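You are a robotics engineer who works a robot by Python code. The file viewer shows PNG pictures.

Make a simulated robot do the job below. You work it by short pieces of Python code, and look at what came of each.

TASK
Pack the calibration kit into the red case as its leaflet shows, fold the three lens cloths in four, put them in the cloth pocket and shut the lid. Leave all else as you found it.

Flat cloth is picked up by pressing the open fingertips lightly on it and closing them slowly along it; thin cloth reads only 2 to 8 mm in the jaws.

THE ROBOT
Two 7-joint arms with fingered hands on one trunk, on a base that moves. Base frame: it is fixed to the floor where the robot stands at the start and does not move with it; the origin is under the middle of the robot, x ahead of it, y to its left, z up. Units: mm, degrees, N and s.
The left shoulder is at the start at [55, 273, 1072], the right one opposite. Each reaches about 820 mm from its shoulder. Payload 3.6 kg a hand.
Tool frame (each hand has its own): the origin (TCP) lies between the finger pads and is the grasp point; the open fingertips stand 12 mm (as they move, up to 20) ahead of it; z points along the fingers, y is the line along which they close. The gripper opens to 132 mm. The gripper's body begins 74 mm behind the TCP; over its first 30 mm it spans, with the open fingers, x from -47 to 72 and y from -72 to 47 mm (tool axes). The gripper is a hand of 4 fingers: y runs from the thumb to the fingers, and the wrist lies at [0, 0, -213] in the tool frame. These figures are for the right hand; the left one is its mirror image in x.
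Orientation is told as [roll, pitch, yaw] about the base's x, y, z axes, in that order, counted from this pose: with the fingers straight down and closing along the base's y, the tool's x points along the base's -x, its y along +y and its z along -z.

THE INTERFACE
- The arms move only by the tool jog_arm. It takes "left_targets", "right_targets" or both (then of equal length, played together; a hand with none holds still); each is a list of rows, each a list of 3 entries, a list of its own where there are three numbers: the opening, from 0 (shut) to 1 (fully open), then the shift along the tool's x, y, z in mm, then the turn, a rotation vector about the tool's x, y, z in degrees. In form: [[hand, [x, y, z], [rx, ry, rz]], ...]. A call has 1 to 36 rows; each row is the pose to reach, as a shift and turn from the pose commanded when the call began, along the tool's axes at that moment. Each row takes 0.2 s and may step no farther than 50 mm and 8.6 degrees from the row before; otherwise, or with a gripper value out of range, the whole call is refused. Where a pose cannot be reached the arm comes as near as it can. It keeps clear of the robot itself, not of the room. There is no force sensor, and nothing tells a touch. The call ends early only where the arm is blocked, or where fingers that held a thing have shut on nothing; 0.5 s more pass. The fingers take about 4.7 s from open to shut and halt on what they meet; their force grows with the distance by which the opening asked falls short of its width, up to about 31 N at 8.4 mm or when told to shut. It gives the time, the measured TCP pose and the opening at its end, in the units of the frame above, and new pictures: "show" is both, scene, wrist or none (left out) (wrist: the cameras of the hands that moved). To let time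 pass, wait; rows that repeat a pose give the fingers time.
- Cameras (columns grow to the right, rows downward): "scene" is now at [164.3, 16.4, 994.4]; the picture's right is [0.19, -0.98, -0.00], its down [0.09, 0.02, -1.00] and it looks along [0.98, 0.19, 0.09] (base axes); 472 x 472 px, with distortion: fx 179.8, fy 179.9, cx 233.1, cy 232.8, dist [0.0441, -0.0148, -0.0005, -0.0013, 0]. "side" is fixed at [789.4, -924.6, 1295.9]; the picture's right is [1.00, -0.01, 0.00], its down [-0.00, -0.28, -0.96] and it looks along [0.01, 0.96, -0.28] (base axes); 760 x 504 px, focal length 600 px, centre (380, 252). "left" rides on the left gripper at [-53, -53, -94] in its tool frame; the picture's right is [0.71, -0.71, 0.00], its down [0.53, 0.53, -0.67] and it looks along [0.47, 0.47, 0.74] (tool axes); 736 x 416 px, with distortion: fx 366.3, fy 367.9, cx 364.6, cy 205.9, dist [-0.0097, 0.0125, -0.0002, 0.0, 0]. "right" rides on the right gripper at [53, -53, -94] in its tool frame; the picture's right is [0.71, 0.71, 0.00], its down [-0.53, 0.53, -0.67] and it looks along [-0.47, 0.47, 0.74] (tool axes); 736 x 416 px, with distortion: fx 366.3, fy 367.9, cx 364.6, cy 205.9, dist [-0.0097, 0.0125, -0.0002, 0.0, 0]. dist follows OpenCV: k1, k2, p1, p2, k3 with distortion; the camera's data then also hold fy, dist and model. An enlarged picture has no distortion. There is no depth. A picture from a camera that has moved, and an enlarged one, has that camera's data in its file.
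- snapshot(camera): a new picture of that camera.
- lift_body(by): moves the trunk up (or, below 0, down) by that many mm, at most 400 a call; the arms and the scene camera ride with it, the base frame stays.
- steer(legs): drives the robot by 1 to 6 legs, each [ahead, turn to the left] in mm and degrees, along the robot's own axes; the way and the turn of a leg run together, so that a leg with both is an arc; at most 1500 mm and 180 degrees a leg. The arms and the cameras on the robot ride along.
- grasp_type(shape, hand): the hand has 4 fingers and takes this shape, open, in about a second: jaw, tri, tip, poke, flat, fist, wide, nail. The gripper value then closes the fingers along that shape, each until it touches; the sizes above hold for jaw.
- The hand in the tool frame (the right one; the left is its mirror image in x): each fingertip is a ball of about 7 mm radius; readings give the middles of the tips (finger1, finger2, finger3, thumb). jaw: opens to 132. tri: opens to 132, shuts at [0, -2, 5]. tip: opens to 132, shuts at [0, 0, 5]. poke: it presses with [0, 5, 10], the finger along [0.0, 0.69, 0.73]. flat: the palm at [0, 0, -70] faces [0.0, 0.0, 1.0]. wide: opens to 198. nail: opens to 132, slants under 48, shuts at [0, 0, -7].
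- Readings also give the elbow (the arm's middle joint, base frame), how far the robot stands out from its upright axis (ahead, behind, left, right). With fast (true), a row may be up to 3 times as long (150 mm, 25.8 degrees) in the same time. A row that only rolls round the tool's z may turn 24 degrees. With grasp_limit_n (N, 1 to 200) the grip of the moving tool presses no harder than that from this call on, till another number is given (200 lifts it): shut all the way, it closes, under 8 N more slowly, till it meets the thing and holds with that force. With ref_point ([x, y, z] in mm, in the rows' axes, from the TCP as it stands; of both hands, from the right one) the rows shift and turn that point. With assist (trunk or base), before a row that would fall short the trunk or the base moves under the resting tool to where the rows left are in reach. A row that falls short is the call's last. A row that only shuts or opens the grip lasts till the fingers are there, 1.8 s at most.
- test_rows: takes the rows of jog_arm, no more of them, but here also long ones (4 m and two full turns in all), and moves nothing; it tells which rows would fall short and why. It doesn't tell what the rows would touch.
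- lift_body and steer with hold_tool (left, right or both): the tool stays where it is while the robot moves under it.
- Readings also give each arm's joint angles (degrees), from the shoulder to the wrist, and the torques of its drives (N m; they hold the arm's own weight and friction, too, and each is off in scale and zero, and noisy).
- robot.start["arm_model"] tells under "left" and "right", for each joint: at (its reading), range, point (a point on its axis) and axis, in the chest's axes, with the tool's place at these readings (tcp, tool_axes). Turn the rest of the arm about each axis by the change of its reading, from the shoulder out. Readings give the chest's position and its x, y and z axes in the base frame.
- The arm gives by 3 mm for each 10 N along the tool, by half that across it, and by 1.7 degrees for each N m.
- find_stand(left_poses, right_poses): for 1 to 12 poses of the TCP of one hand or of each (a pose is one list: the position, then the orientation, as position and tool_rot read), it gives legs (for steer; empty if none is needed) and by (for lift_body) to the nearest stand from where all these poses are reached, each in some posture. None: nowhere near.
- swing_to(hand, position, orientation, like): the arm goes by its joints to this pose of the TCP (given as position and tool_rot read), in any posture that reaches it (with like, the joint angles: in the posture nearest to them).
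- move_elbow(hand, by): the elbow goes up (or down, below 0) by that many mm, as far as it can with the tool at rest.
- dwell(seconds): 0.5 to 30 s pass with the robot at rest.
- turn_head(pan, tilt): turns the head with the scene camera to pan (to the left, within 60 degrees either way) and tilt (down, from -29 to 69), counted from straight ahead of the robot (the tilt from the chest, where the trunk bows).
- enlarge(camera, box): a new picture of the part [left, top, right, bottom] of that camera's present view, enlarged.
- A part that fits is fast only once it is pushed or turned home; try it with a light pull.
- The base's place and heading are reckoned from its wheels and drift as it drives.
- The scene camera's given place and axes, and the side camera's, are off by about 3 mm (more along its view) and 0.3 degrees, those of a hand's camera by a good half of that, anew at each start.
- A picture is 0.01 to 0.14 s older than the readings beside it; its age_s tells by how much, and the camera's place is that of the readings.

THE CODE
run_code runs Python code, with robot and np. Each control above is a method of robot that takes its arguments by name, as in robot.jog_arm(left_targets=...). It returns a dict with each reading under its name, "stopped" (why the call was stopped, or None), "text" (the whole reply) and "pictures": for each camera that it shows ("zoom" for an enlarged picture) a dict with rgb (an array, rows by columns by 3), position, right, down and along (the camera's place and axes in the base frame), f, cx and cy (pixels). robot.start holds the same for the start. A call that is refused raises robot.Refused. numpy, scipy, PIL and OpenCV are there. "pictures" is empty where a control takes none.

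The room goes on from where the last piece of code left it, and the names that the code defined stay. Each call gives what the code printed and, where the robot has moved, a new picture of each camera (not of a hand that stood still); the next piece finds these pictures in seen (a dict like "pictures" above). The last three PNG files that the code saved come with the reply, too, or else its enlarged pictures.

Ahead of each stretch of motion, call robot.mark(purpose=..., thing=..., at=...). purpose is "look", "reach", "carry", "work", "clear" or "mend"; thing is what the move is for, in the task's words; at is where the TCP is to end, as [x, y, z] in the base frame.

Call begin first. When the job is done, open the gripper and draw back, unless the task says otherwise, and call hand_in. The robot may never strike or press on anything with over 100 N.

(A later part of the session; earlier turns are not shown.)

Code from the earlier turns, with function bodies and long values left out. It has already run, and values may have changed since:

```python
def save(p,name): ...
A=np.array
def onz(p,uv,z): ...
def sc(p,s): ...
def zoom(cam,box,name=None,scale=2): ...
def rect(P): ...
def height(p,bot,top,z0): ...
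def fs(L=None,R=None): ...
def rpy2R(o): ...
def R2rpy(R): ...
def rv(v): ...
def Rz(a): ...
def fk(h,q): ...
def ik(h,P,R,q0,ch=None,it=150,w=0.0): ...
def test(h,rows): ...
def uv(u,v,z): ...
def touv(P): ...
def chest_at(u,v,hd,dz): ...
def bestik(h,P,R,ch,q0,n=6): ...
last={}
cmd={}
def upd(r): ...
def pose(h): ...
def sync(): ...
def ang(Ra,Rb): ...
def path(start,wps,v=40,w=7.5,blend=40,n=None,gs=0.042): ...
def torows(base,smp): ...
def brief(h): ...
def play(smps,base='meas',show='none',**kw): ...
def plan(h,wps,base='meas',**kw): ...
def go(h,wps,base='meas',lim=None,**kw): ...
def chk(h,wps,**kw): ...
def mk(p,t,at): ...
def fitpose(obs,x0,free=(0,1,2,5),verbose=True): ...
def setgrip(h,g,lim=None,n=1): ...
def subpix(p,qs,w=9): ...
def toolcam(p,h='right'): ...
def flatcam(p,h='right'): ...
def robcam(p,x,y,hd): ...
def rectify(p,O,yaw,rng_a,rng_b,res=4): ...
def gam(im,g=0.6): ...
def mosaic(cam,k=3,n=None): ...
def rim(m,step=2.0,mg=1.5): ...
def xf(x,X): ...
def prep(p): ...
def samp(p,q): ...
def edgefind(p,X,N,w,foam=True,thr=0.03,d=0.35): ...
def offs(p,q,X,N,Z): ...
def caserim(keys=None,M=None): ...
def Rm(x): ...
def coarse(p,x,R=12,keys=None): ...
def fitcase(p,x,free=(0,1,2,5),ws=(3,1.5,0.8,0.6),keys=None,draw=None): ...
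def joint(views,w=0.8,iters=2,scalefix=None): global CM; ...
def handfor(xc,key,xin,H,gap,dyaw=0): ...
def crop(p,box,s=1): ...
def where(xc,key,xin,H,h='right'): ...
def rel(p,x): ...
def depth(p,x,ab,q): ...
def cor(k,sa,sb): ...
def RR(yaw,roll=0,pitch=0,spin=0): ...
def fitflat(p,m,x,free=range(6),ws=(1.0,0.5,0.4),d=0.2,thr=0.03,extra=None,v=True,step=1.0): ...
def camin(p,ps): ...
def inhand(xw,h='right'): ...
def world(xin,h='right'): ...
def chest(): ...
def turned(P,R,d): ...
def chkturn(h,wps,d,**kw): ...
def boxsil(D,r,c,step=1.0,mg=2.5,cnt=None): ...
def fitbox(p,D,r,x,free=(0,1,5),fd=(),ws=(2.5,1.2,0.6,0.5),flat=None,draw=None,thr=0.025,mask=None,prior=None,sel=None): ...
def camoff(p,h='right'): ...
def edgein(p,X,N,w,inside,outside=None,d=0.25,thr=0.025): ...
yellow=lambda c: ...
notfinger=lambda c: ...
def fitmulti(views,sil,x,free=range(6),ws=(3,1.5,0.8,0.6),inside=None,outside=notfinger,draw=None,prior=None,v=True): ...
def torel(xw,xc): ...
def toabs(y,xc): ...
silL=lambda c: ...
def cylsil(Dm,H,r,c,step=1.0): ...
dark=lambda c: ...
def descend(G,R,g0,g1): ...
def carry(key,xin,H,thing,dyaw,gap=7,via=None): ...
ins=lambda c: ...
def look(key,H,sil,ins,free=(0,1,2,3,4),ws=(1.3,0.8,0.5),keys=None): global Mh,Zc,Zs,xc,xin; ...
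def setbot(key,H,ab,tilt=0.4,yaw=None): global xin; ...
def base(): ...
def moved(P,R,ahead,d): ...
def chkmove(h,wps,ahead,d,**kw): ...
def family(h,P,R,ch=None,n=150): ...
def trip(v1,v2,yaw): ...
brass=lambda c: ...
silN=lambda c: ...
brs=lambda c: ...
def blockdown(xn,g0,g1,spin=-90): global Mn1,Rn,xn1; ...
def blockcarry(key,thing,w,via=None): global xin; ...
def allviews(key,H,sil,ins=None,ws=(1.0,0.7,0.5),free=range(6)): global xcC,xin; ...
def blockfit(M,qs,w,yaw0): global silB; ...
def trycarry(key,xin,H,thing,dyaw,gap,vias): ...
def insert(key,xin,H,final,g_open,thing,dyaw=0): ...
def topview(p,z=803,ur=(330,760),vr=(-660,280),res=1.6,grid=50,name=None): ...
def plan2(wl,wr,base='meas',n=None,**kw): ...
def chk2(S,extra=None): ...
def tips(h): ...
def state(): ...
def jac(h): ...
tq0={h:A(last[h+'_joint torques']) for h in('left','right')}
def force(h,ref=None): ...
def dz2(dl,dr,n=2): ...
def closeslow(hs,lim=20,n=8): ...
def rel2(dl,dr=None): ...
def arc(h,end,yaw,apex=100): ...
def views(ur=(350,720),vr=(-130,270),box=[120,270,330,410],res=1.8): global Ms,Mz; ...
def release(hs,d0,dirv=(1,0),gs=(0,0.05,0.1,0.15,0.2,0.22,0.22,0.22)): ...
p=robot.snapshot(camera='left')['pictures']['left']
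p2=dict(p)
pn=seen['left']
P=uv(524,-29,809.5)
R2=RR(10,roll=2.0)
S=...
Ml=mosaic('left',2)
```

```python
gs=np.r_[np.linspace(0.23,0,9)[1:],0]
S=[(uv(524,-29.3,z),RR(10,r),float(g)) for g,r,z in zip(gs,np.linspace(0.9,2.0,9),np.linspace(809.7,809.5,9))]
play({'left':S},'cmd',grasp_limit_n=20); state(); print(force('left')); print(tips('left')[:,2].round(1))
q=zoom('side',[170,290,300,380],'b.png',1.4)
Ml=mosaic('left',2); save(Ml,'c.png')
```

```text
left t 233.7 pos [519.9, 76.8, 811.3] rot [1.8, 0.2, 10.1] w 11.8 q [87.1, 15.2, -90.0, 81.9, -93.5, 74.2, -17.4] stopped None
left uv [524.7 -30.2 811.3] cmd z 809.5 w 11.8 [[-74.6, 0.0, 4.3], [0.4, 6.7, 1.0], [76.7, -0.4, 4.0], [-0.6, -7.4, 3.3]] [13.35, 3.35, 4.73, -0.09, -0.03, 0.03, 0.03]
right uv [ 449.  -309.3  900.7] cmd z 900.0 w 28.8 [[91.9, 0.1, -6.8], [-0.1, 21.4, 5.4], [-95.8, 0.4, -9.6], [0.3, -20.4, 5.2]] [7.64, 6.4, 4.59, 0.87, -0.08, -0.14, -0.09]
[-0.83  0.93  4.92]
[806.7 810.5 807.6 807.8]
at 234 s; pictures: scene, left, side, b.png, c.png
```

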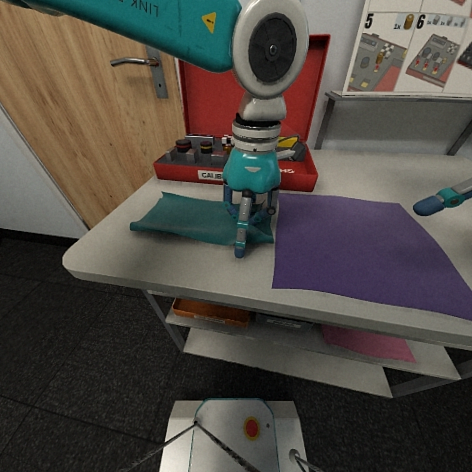

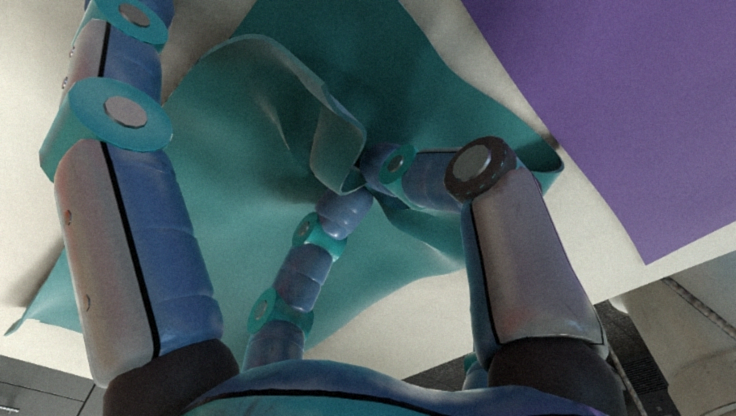

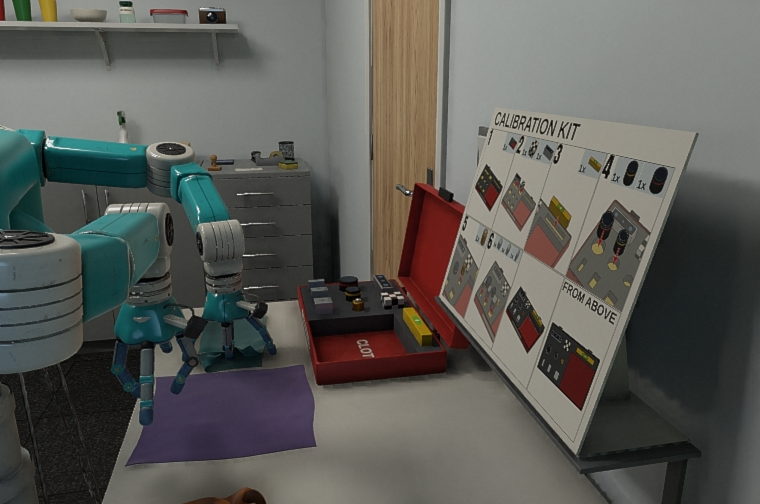

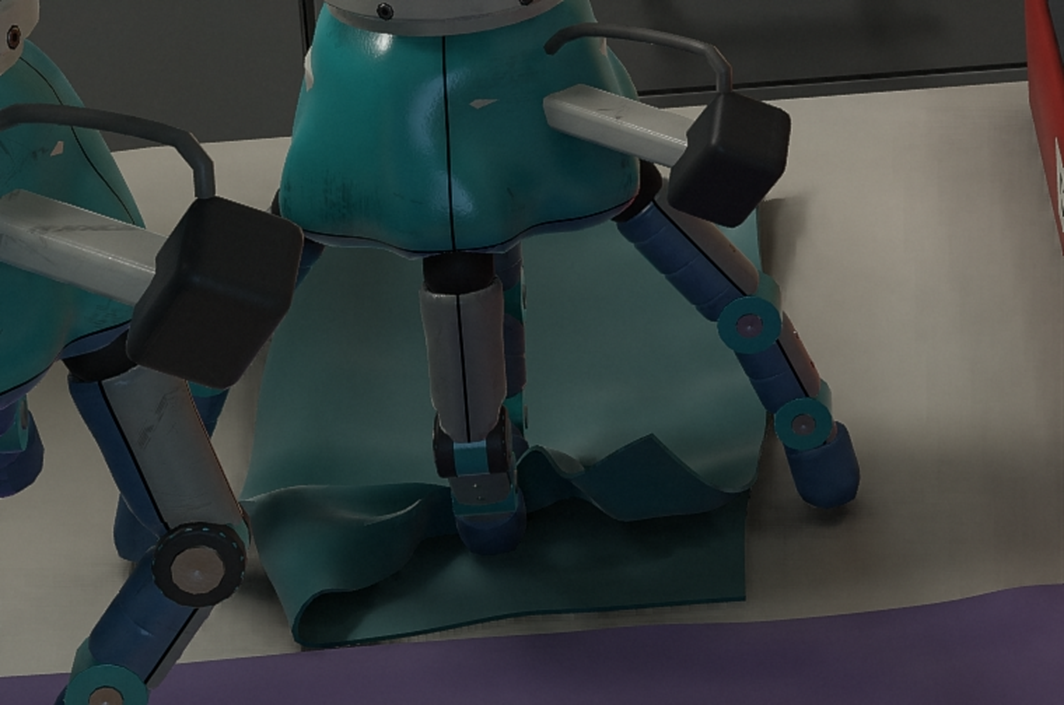

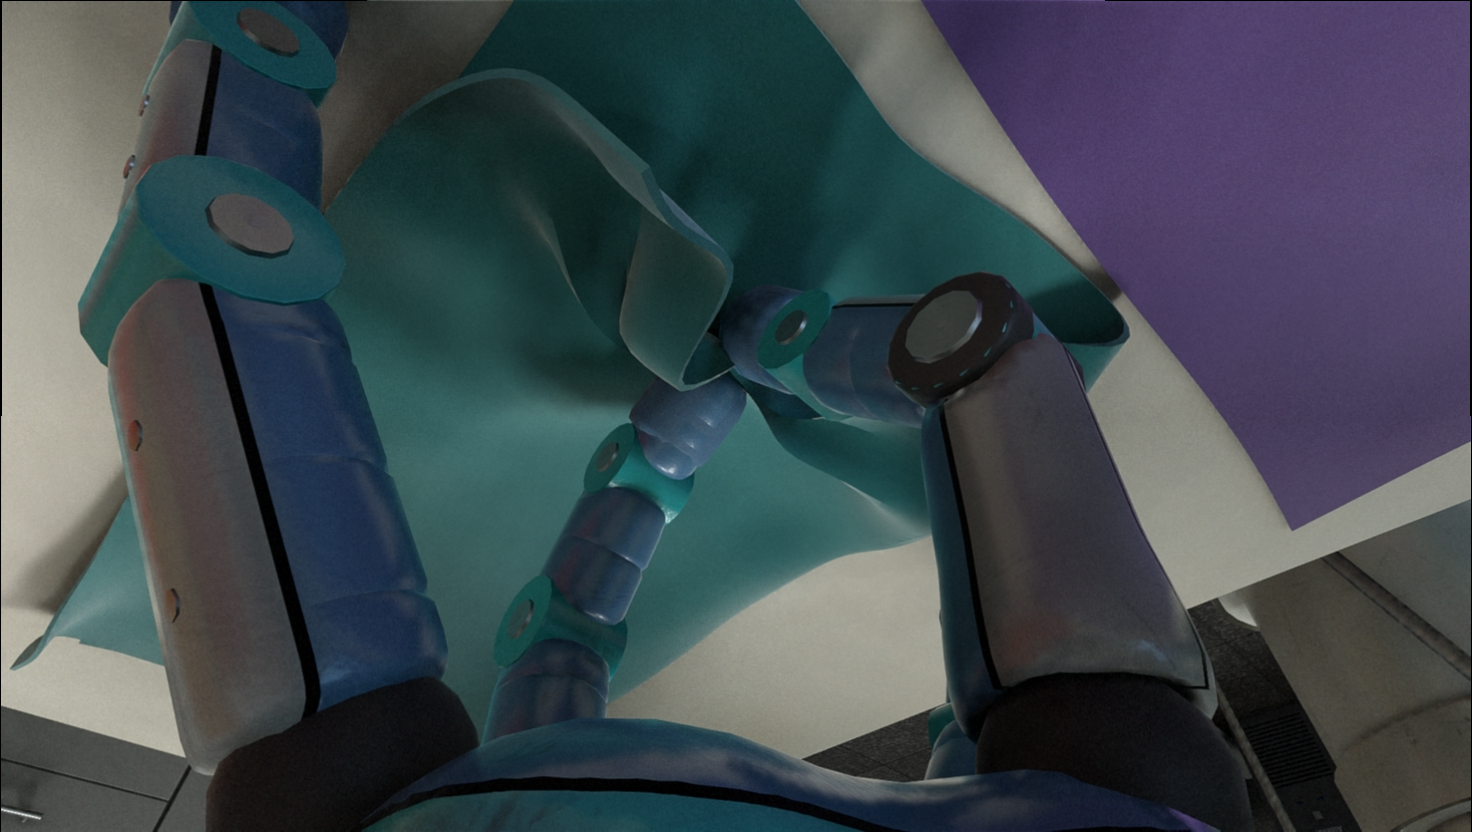

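```python
mk('mend','teal lens cloth',uv(524,-50,838))
S=[(uv(524,v,z),RR(10,r),g) for v,z,r,g in [(-30,815,1.5,0),(-32,819,1,0),(-34,820,0.5,0.05),(-37,820,0,0.1),(-41,821,0,0.15),(-46,824,0,0.2),(-52,830,0,0.22),(-55,838,0,0.22),(-53,844,0,0.22)]]
play({'left':S},'cmd'); state()
q=zoom('side',[170,290,300,380],'b.png',1.4)
Ml=mosaic('left',2); save(Ml,'c.png')
topview(Ml,z=802,ur=(430,640),vr=(-110,60),res=4,grid=20,name='a.png');
```

```text
left t 236.0 pos [524.9, 54.4, 844.3] rot [0.0, -0.1, 10.1] w 29.1 q [89.9, 14.4, -86.8, 82.0, -91.1, 75.8, -16.6] stopped None
left uv [525.  -53.2 844.3] cmd z 844.0 w 29.1 [[-96.0, -0.1, -10.3], [-0.2, 20.6, 4.9], [97.6, -0.1, -10.2], [-0.2, -21.1, 4.3]] [14.92, 3.98, 6.07, 0.19, 0.1, 0.02, 0.05]
right uv [ 449.2 -309.2  900.7] cmd z 900.0 w 28.8 [[91.9, 0.1, -6.8], [-0.1, 21.4, 5.4], [-95.8, 0.4, -9.6], [0.3, -20.4, 5.2]] [7.33, 6.3, 4.36, 0.99, -0.08, -0.15, -0.04]
at 236 s; pictures: scene, left, side, b.png, c.png, a.png
```

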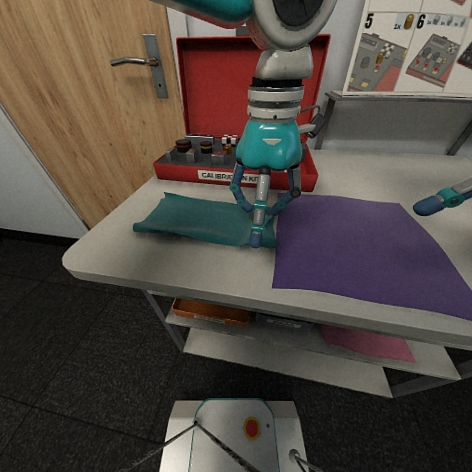

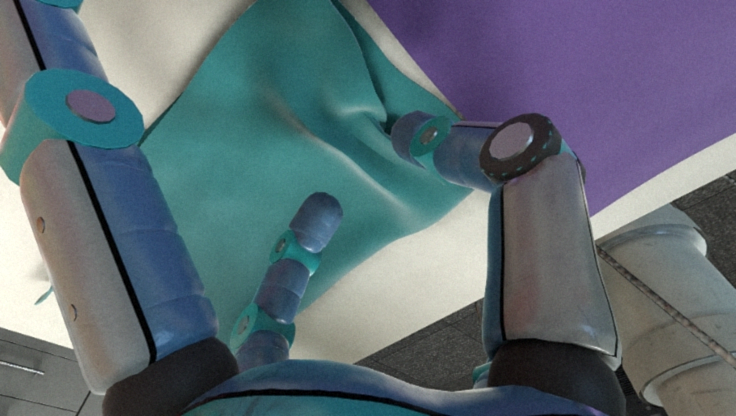

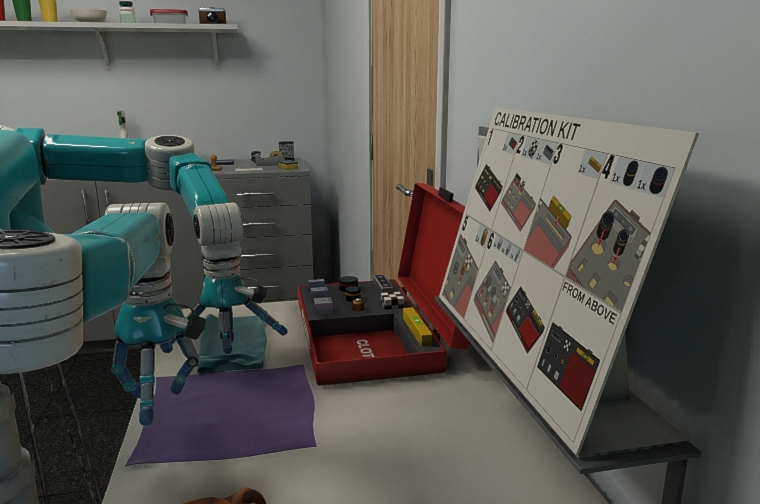

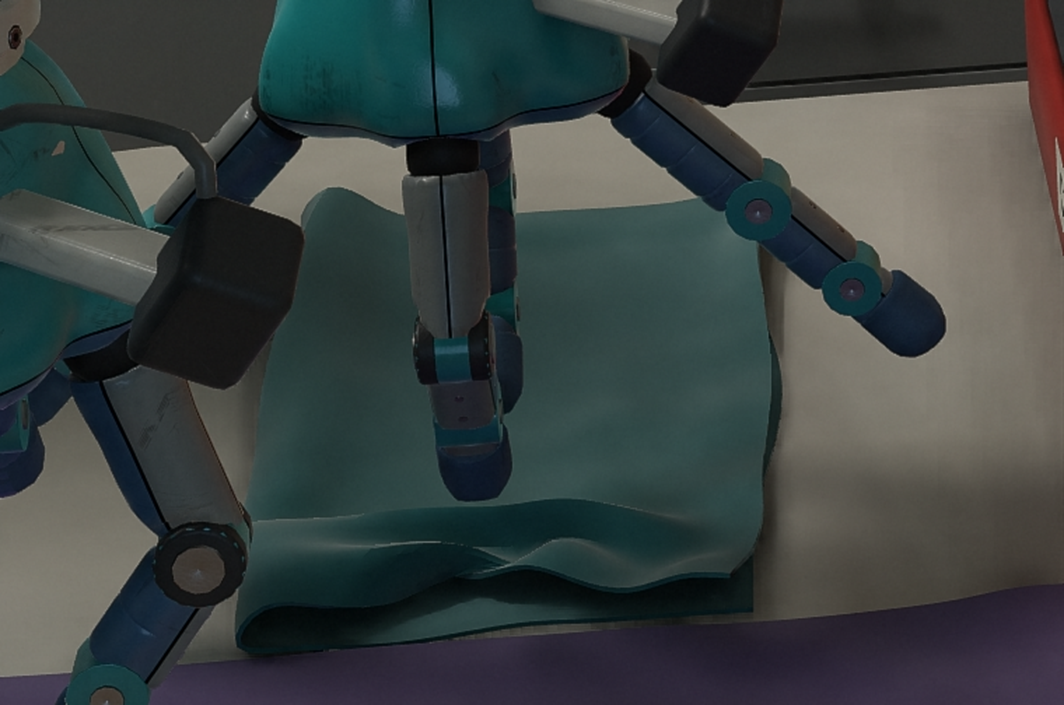

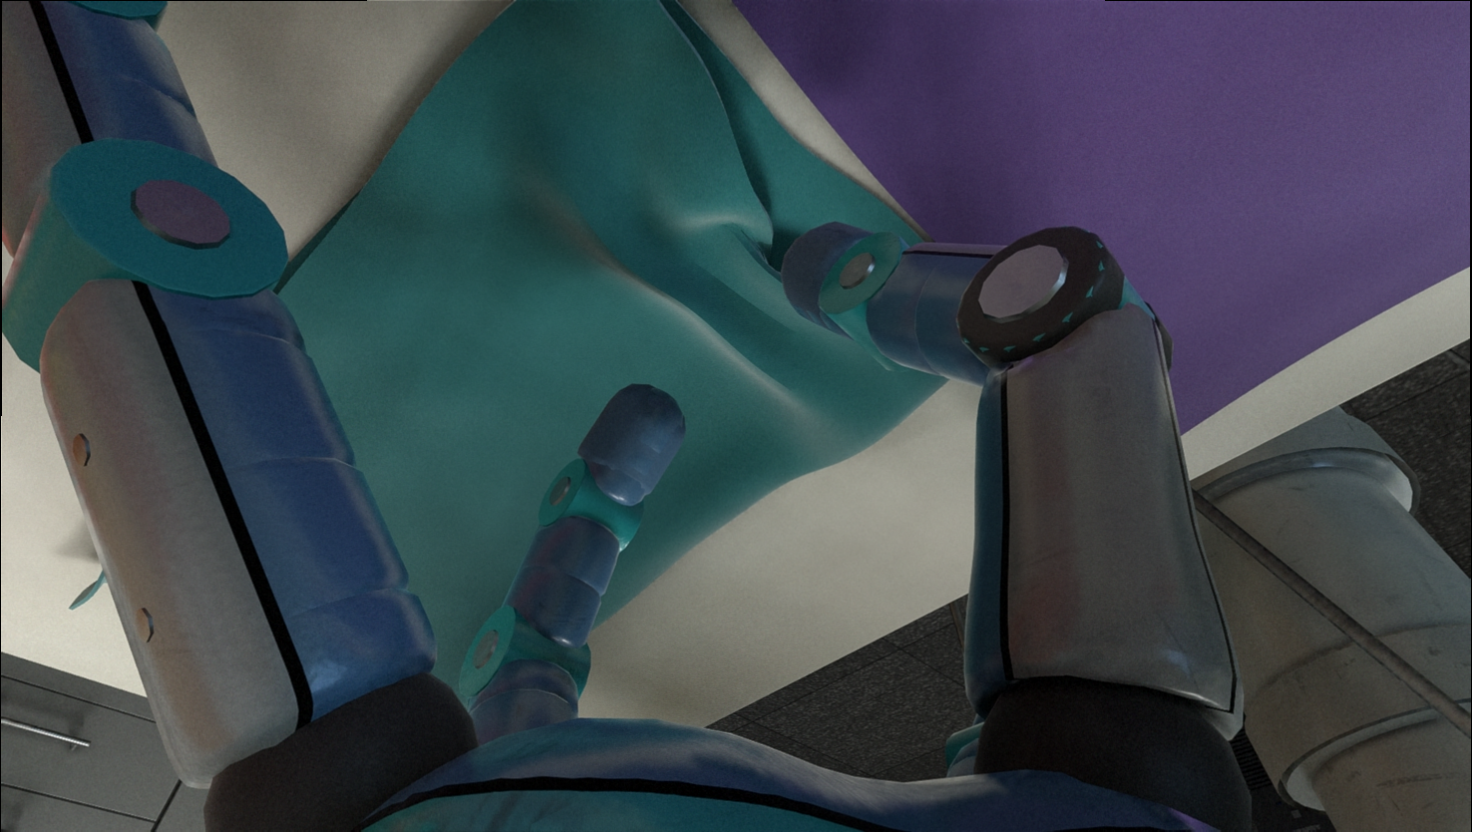

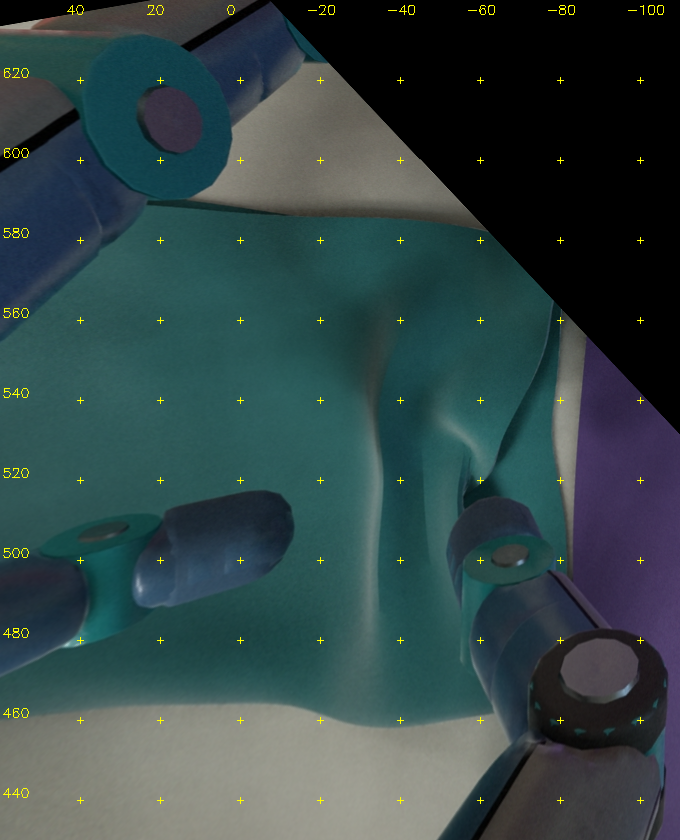

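```python
P=uv(533,-33,809.3)
mk('mend','teal lens cloth',P)
tq0['left']=A(last['left_joint torques'])
R2=RR(10,0.4)
S=[(uv(u,v,z),R2,g) for u,v,z,g in [(527,-47,841,0.235),(531,-37,831,0.25),(533,-33,821,0.25),(533,-33,815,0.25),(533,-33,811,0.25),(533,-33,809.3,0.25)]]
play({'left':S},'cmd'); state(); print(force('left')); print(tips('left')[:,2].round(1))
q=zoom('side',[170,290,300,380],'b.png',1.4)
Ml=mosaic('left',2); save(Ml,'c.png')
```

```text
left t 237.7 pos [529.8, 75.2, 813.5] rot [0.3, -0.1, 10.0] w 34.4 q [86.8, 15.1, -89.1, 80.0, -93.1, 73.4, -19.5] stopped None
left uv [534.  -33.8 813.5] cmd z 809.3 w 34.4 [[-96.0, -0.1, -10.3], [-0.2, 23.1, 4.6], [97.6, -0.1, -10.2], [-0.6, -22.4, 4.9]] [11.28, 3.86, 3.38, -0.24, -0.2, 0.08, 0.01]
right uv [ 448.8 -309.3  900.7] cmd z 900.0 w 28.8 [[91.9, 0.1, -6.8], [-0.1, 21.4, 5.4], [-95.8, 0.4, -9.6], [0.3, -20.4, 5.2]] [7.21, 5.83, 4.36, 1.03, -0.09, -0.19, -0.08]
[-0.91 -0.78  9.62]
[824.  809.  823.5 808.5]
at 238 s; pictures: scene, left, side, b.png, c.png
```

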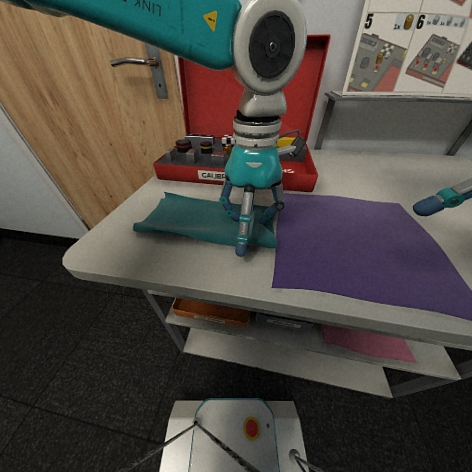

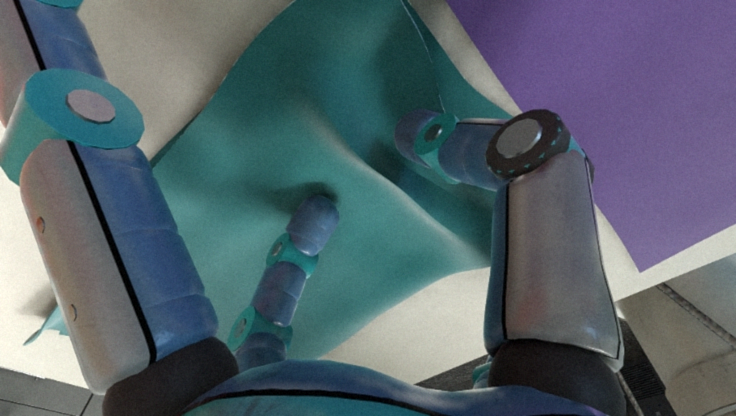

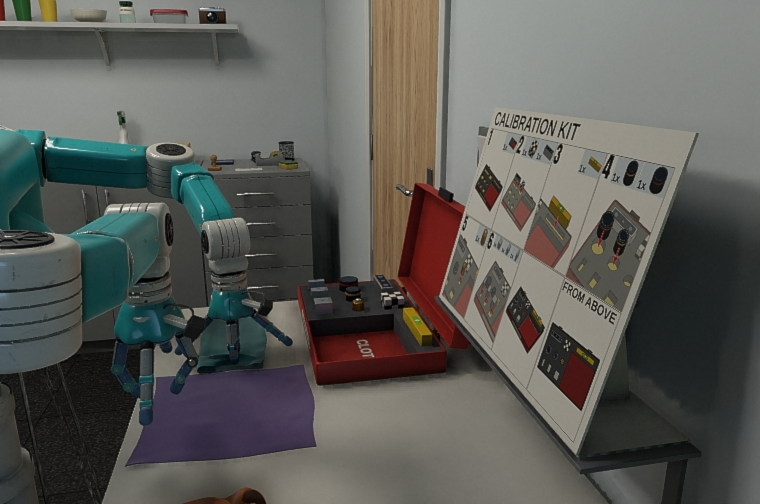

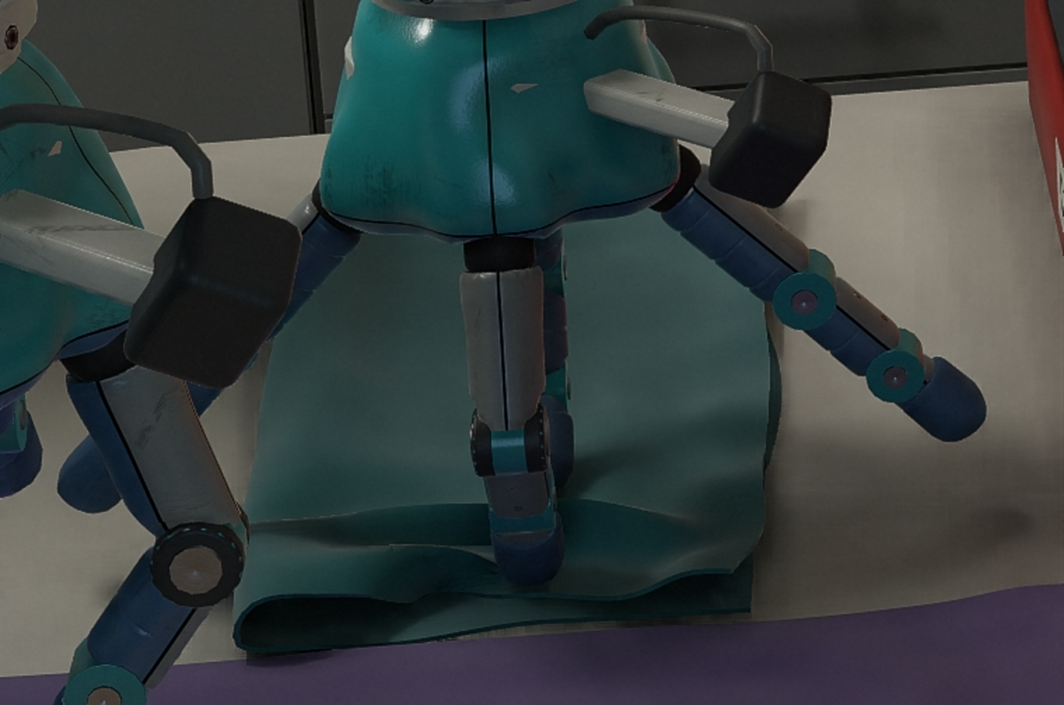

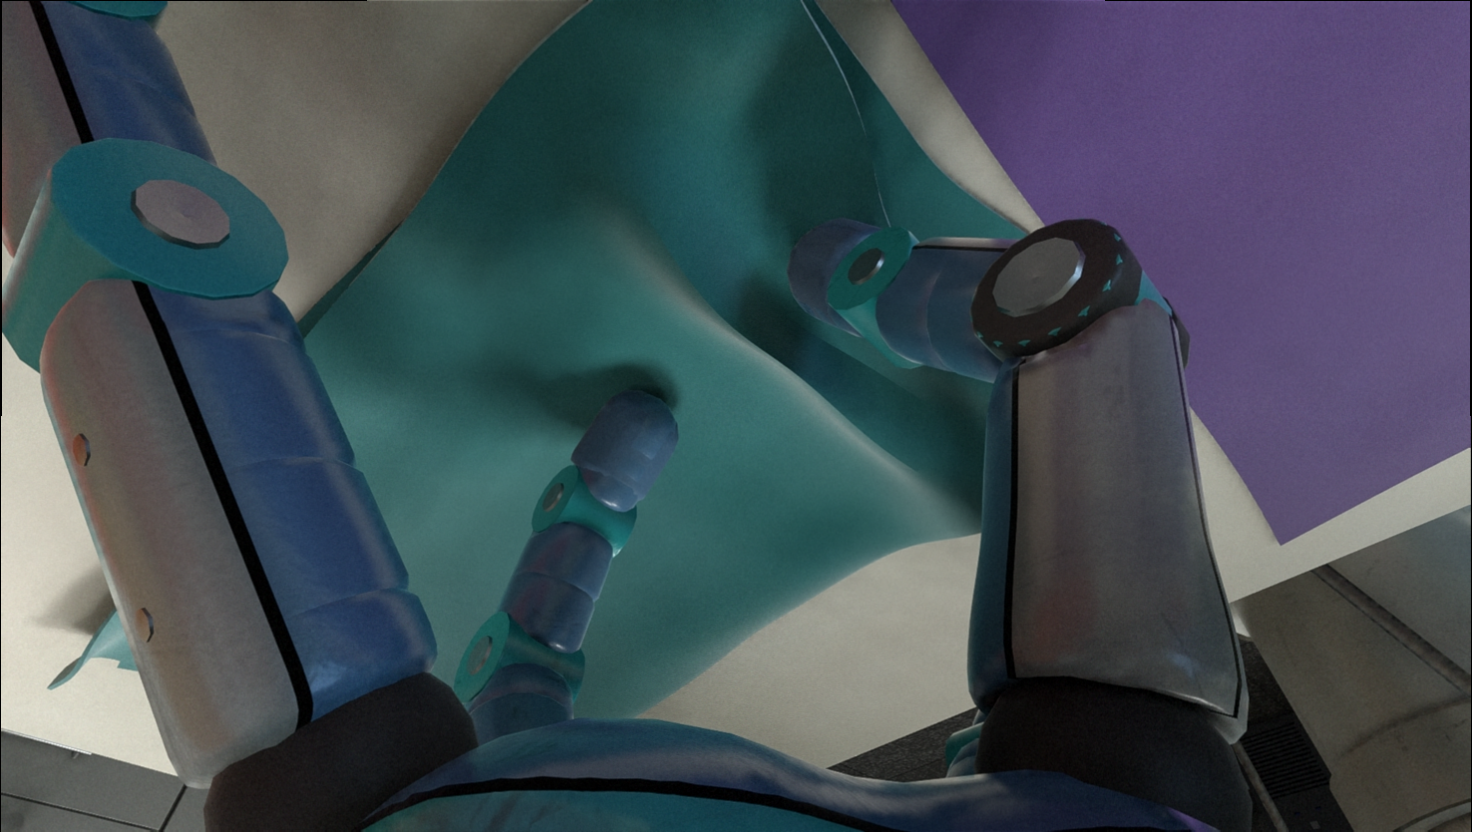

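```python
S=[(cmd['left'][0],R2,float(g)) for g in np.linspace(0.25,0.12,6)[1:]]
play({'left':S},'cmd'); state(); print(force('left')); print(tips('left')[:,2].round(1))
q=zoom('side',[170,290,300,380],'b.png',1.4)
Ml=mosaic('left',2); save(Ml,'c.png')
```

```text
left t 240.2 pos [529.8, 75.0, 810.5] rot [0.4, 0.0, 10.1] w 15.4 q [86.6, 14.9, -89.2, 79.7, -93.2, 73.4, -19.4] stopped None
left uv [534.  -34.  810.5] cmd z 809.3 w 15.4 [[-85.0, 0.6, -1.3], [-0.3, 6.3, -0.1], [88.5, 0.2, -1.9], [0.0, -8.4, 2.1]] [13.69, 3.69, 4.99, -0.05, 0.0, 0.06, 0.02]
right uv [ 449.1 -309.2  900.8] cmd z 900.0 w 28.8 [[91.9, 0.1, -6.8], [-0.1, 21.4, 5.4], [-95.8, 0.4, -9.6], [0.3, -20.4, 5.2]] [7.94, 6.39, 4.53, 0.75, -0.16, -0.18, -0.05]
[-0.52 -0.    3.75]
[811.8 810.6 812.4 808.3]
at 240 s; pictures: scene, left, side, b.png, c.png
```

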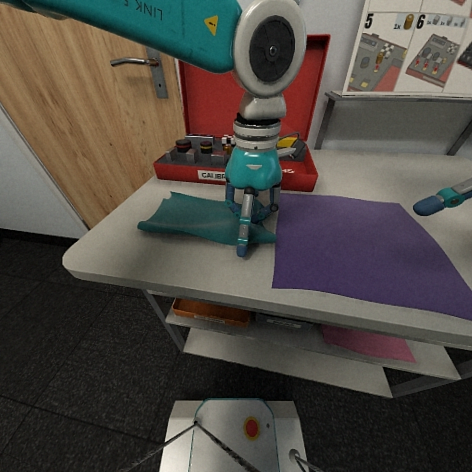

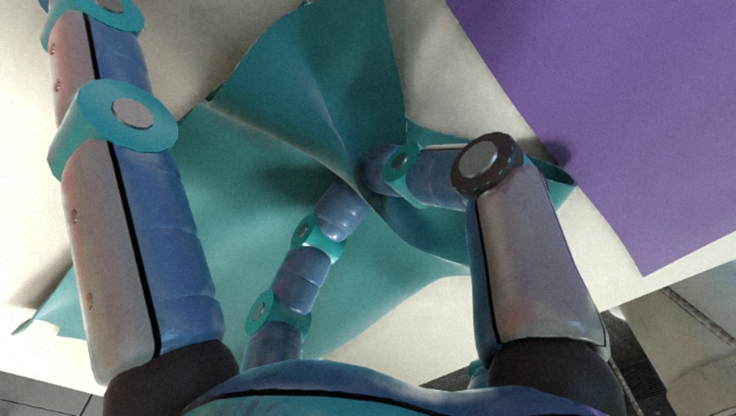

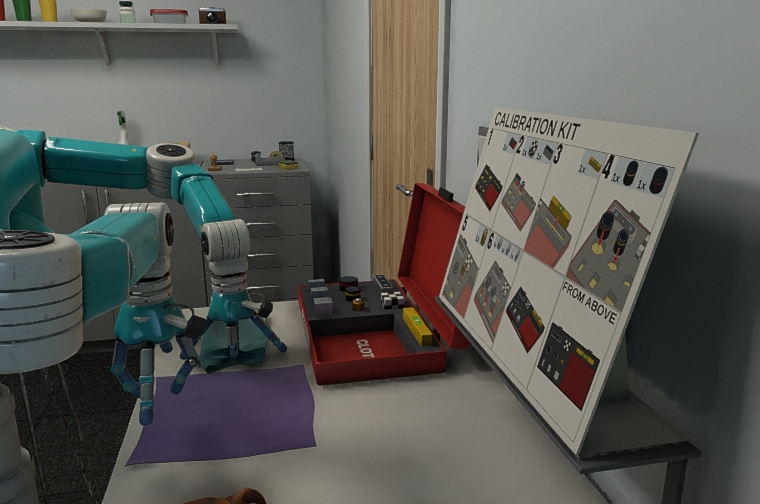

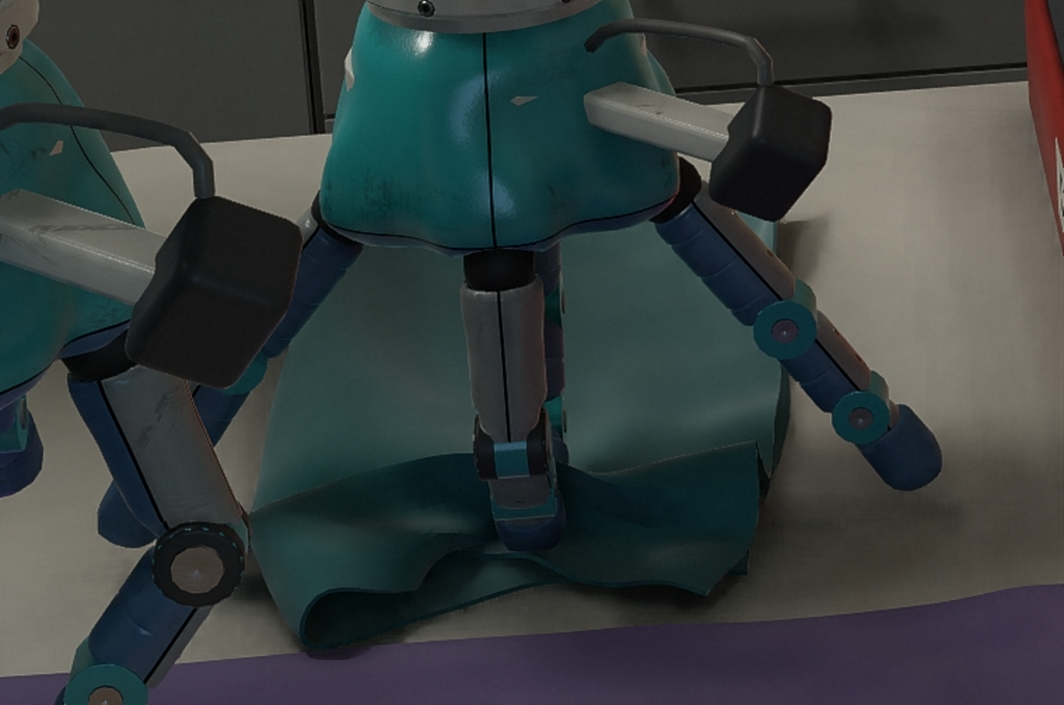

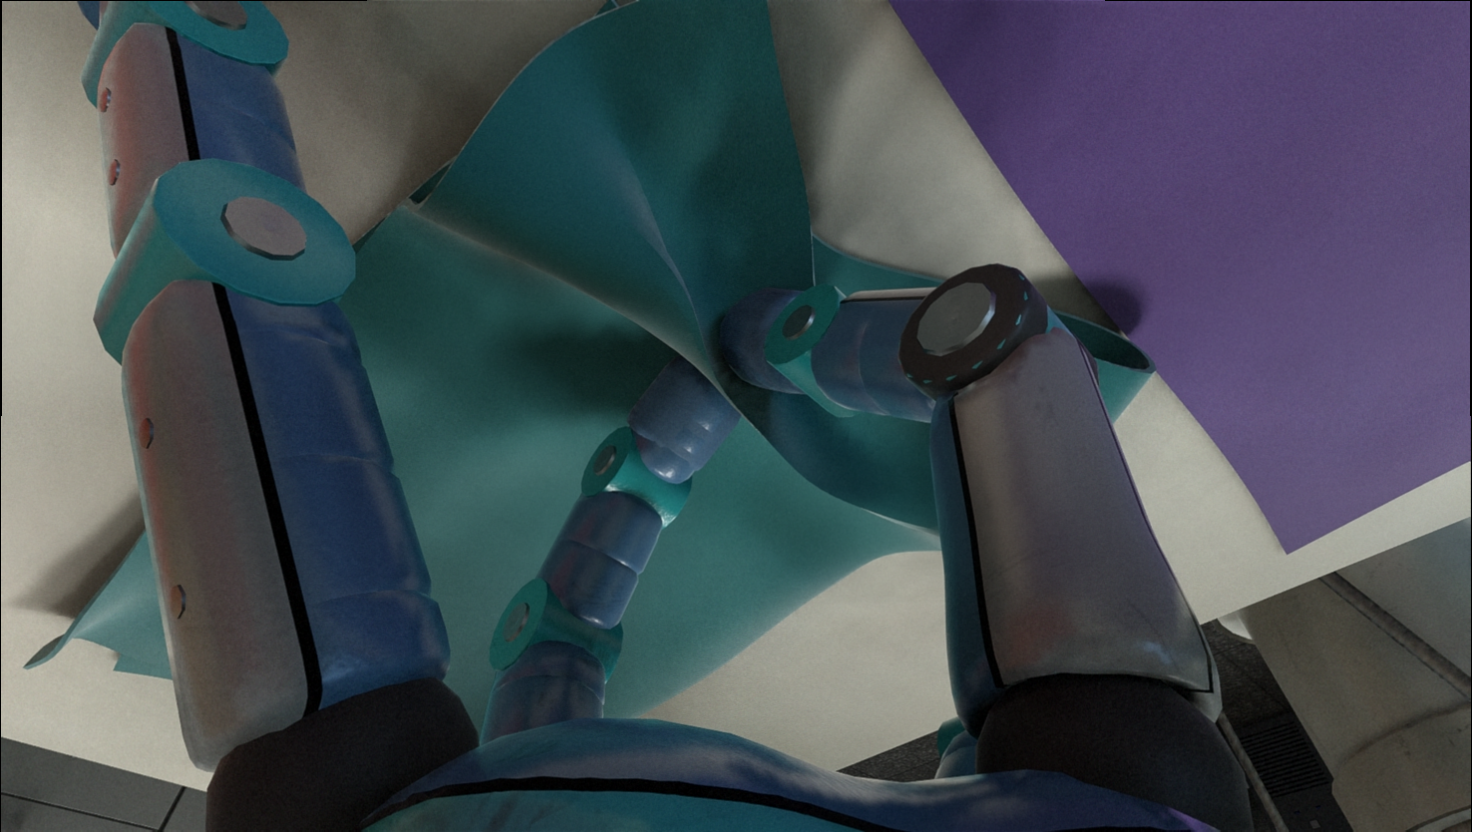

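```python
mk('work','teal lens cloth',uv(535,130,824))
S=[(cmd['left'][0],R2,0.05),(cmd['left'][0],R2,0.0)]+[(uv(533,v,z),RR(10),0.0) for v,z in [(-33,816),(-32,830),(-29,848),(-26,858)]]
play({'left':S},'cmd',grasp_limit_n=20); state()
q=zoom('side',[170,280,300,380],'b.png',1.4)
Ms=mosaic('scene',2)
q=zoom('scene',[120,140,300,280],'a.png',1.6)
```

```text
left t 242.0 pos [528.5, 82.3, 859.1] rot [-0.1, 0.0, 10.0] w 13.4 q [90.3, 19.1, -86.0, 84.5, -89.9, 76.6, -18.9] stopped None
left uv [534.2 -26.6 859.1] cmd z 858.0 w 13.4 [[-76.0, -0.1, 4.2], [0.5, 6.3, 1.4], [76.3, -0.5, 4.0], [0.0, -6.8, 1.3]] [14.23, 4.31, 5.94, -0.05, -0.02, -0.06, 0.04]
right uv [ 449.2 -309.2  900.7] cmd z 900.0 w 28.8 [[91.9, 0.1, -6.8], [-0.1, 21.4, 5.4], [-95.8, 0.4, -9.6], [0.3, -20.4, 5.2]] [7.81, 6.09, 4.16, 0.9, -0.09, -0.18, -0.05]
at 243 s; pictures: scene, left, side, b.png, a.png
```

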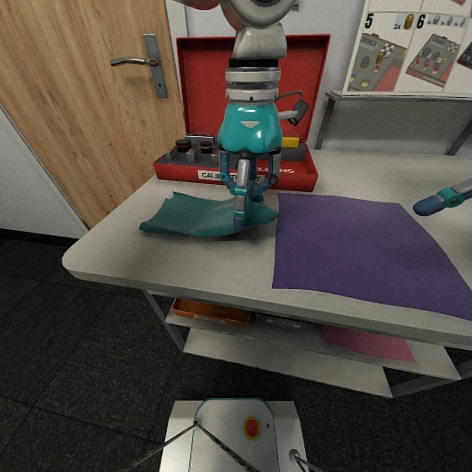

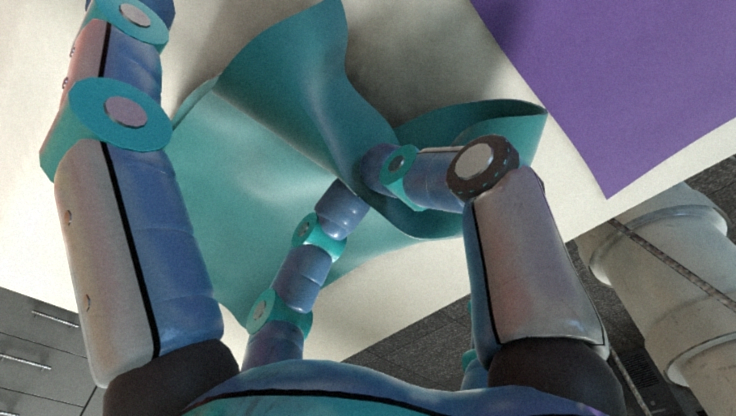

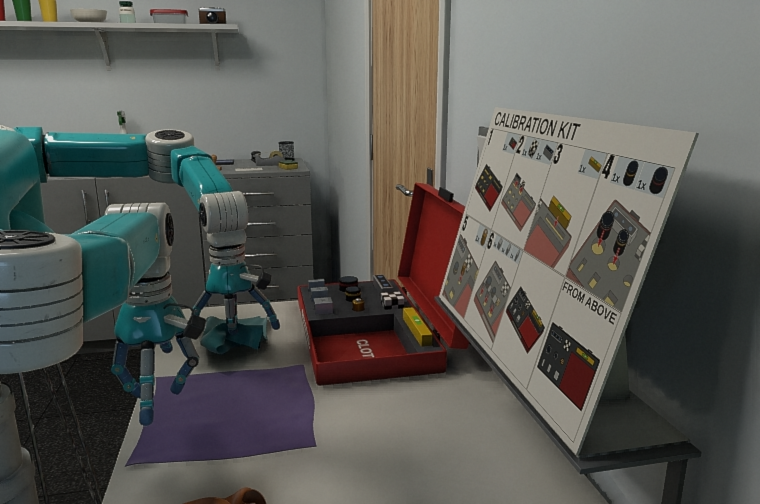

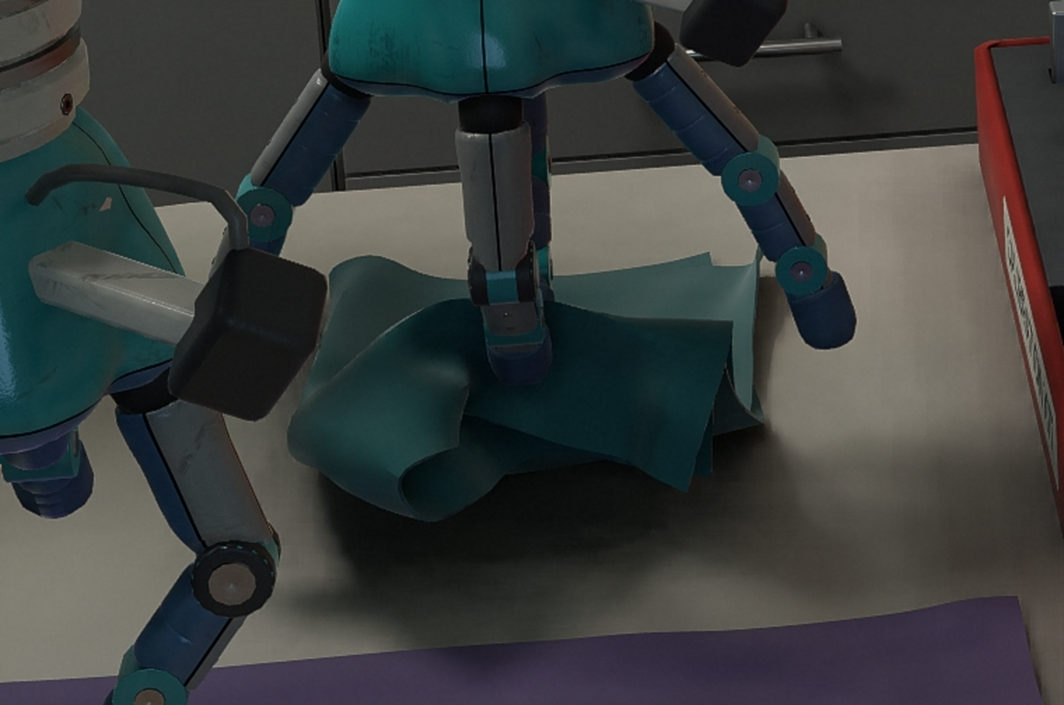

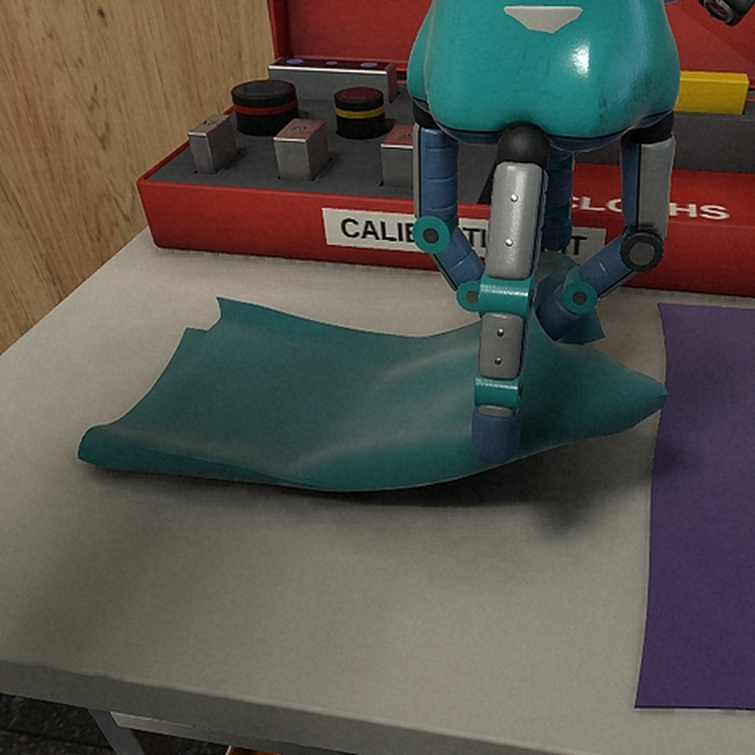

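```python
W=[(uv(533,-5,920),None,None),(uv(533,55,1000),None,None)]
if chk('left',W+[(uv(533,80,1020),None,None),(uv(533,200,900),None,None),(uv(533,110,825),None,None)]):
    mk('work','teal lens cloth',uv(533,110,825))
    go('left',W,base='cmd',v=25)
    q=zoom('side',[150,230,310,390],'b.png',1.4)
    q=zoom('scene',[100,60,320,280],'a.png',2)
```

```text
15 every row is in reach
left t 248.8 pos [511.2, 161.9, 1000.9] rot [-0.2, 0.0, 10.0] w 13.4 q [99.6, 37.7, -77.9, 95.2, -77.4, 87.0, -24.4] stopped None
at 249 s; pictures: scene, left, side, b.png, a.png
```

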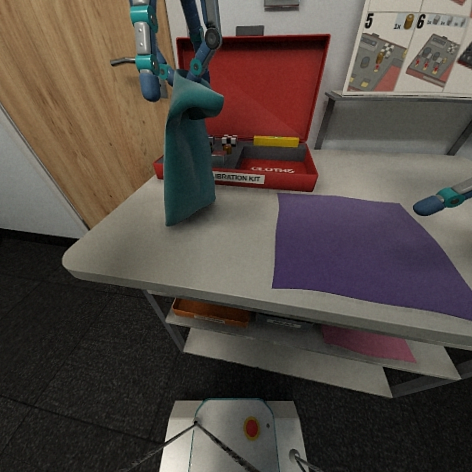

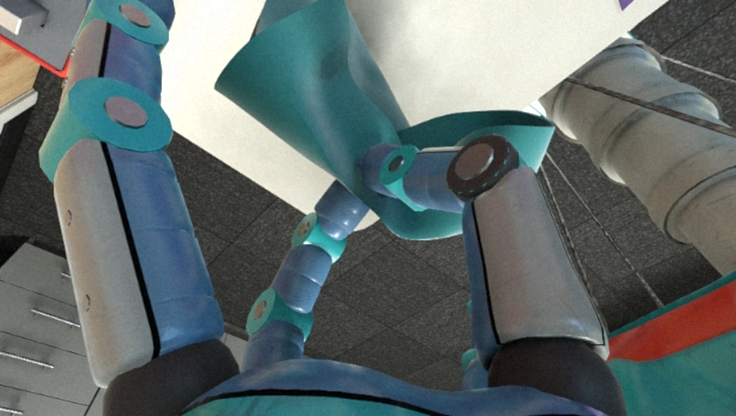

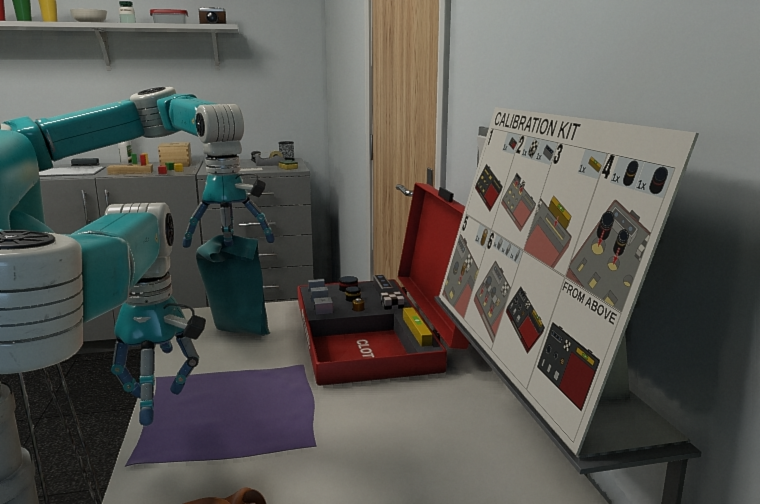

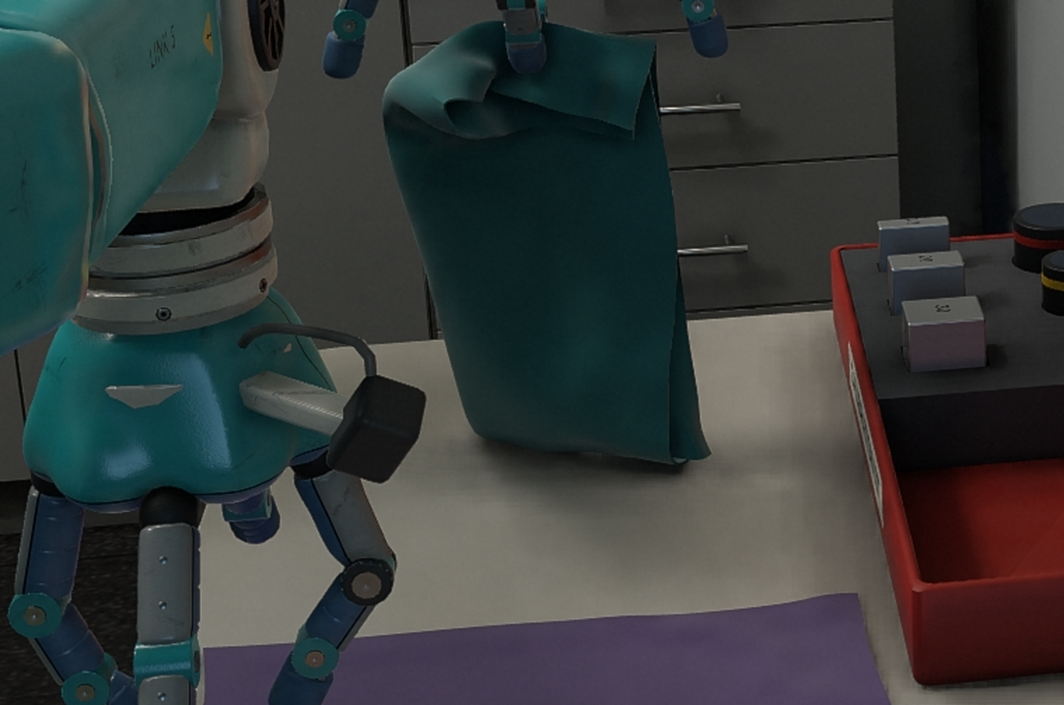

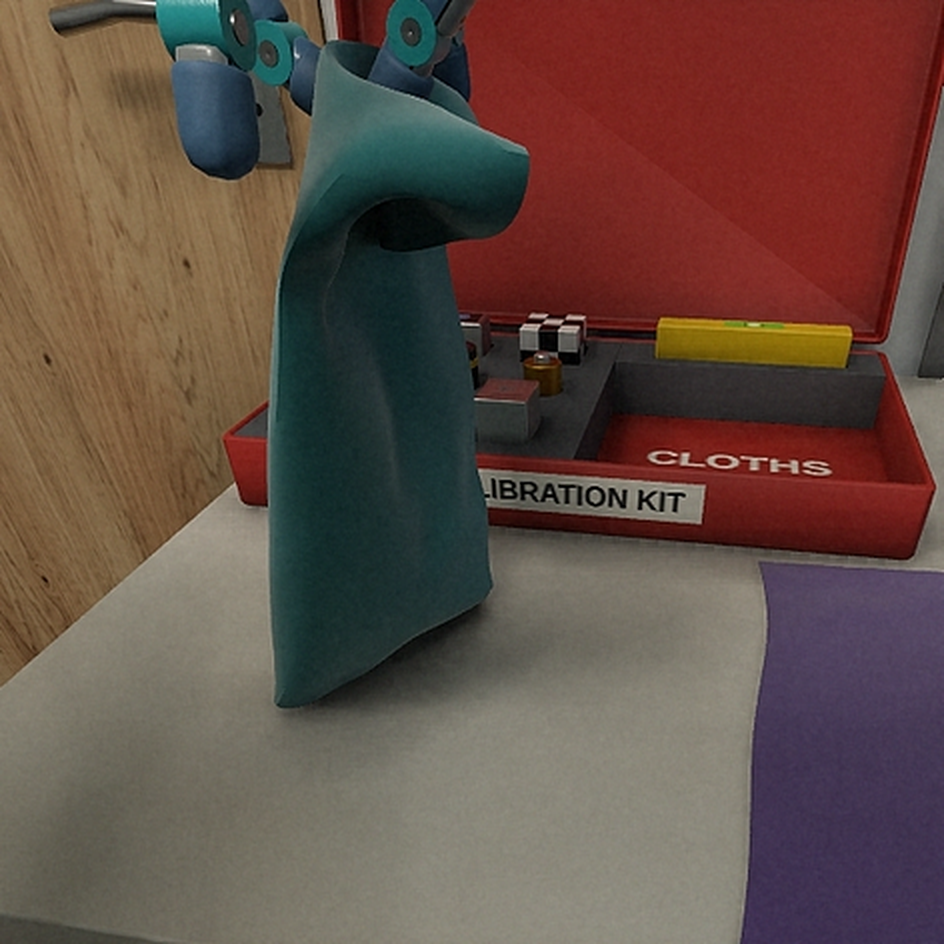

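```python
go('left',[(uv(528,55,1020),None,None)],base='cmd',v=15)
qs=zoom('side',[150,230,310,390],'b.png',1.4)
qc=zoom('scene',[100,60,320,280],'a.png',2)
```

```text
left t 253.5 pos [506.4, 160.8, 1020.9] rot [-0.1, -0.1, 10.0] w 13.4 q [101.2, 38.6, -76.6, 95.6, -75.6, 88.7, -24.0] stopped None
at 254 s; pictures: scene, left, side, b.png, a.png
```

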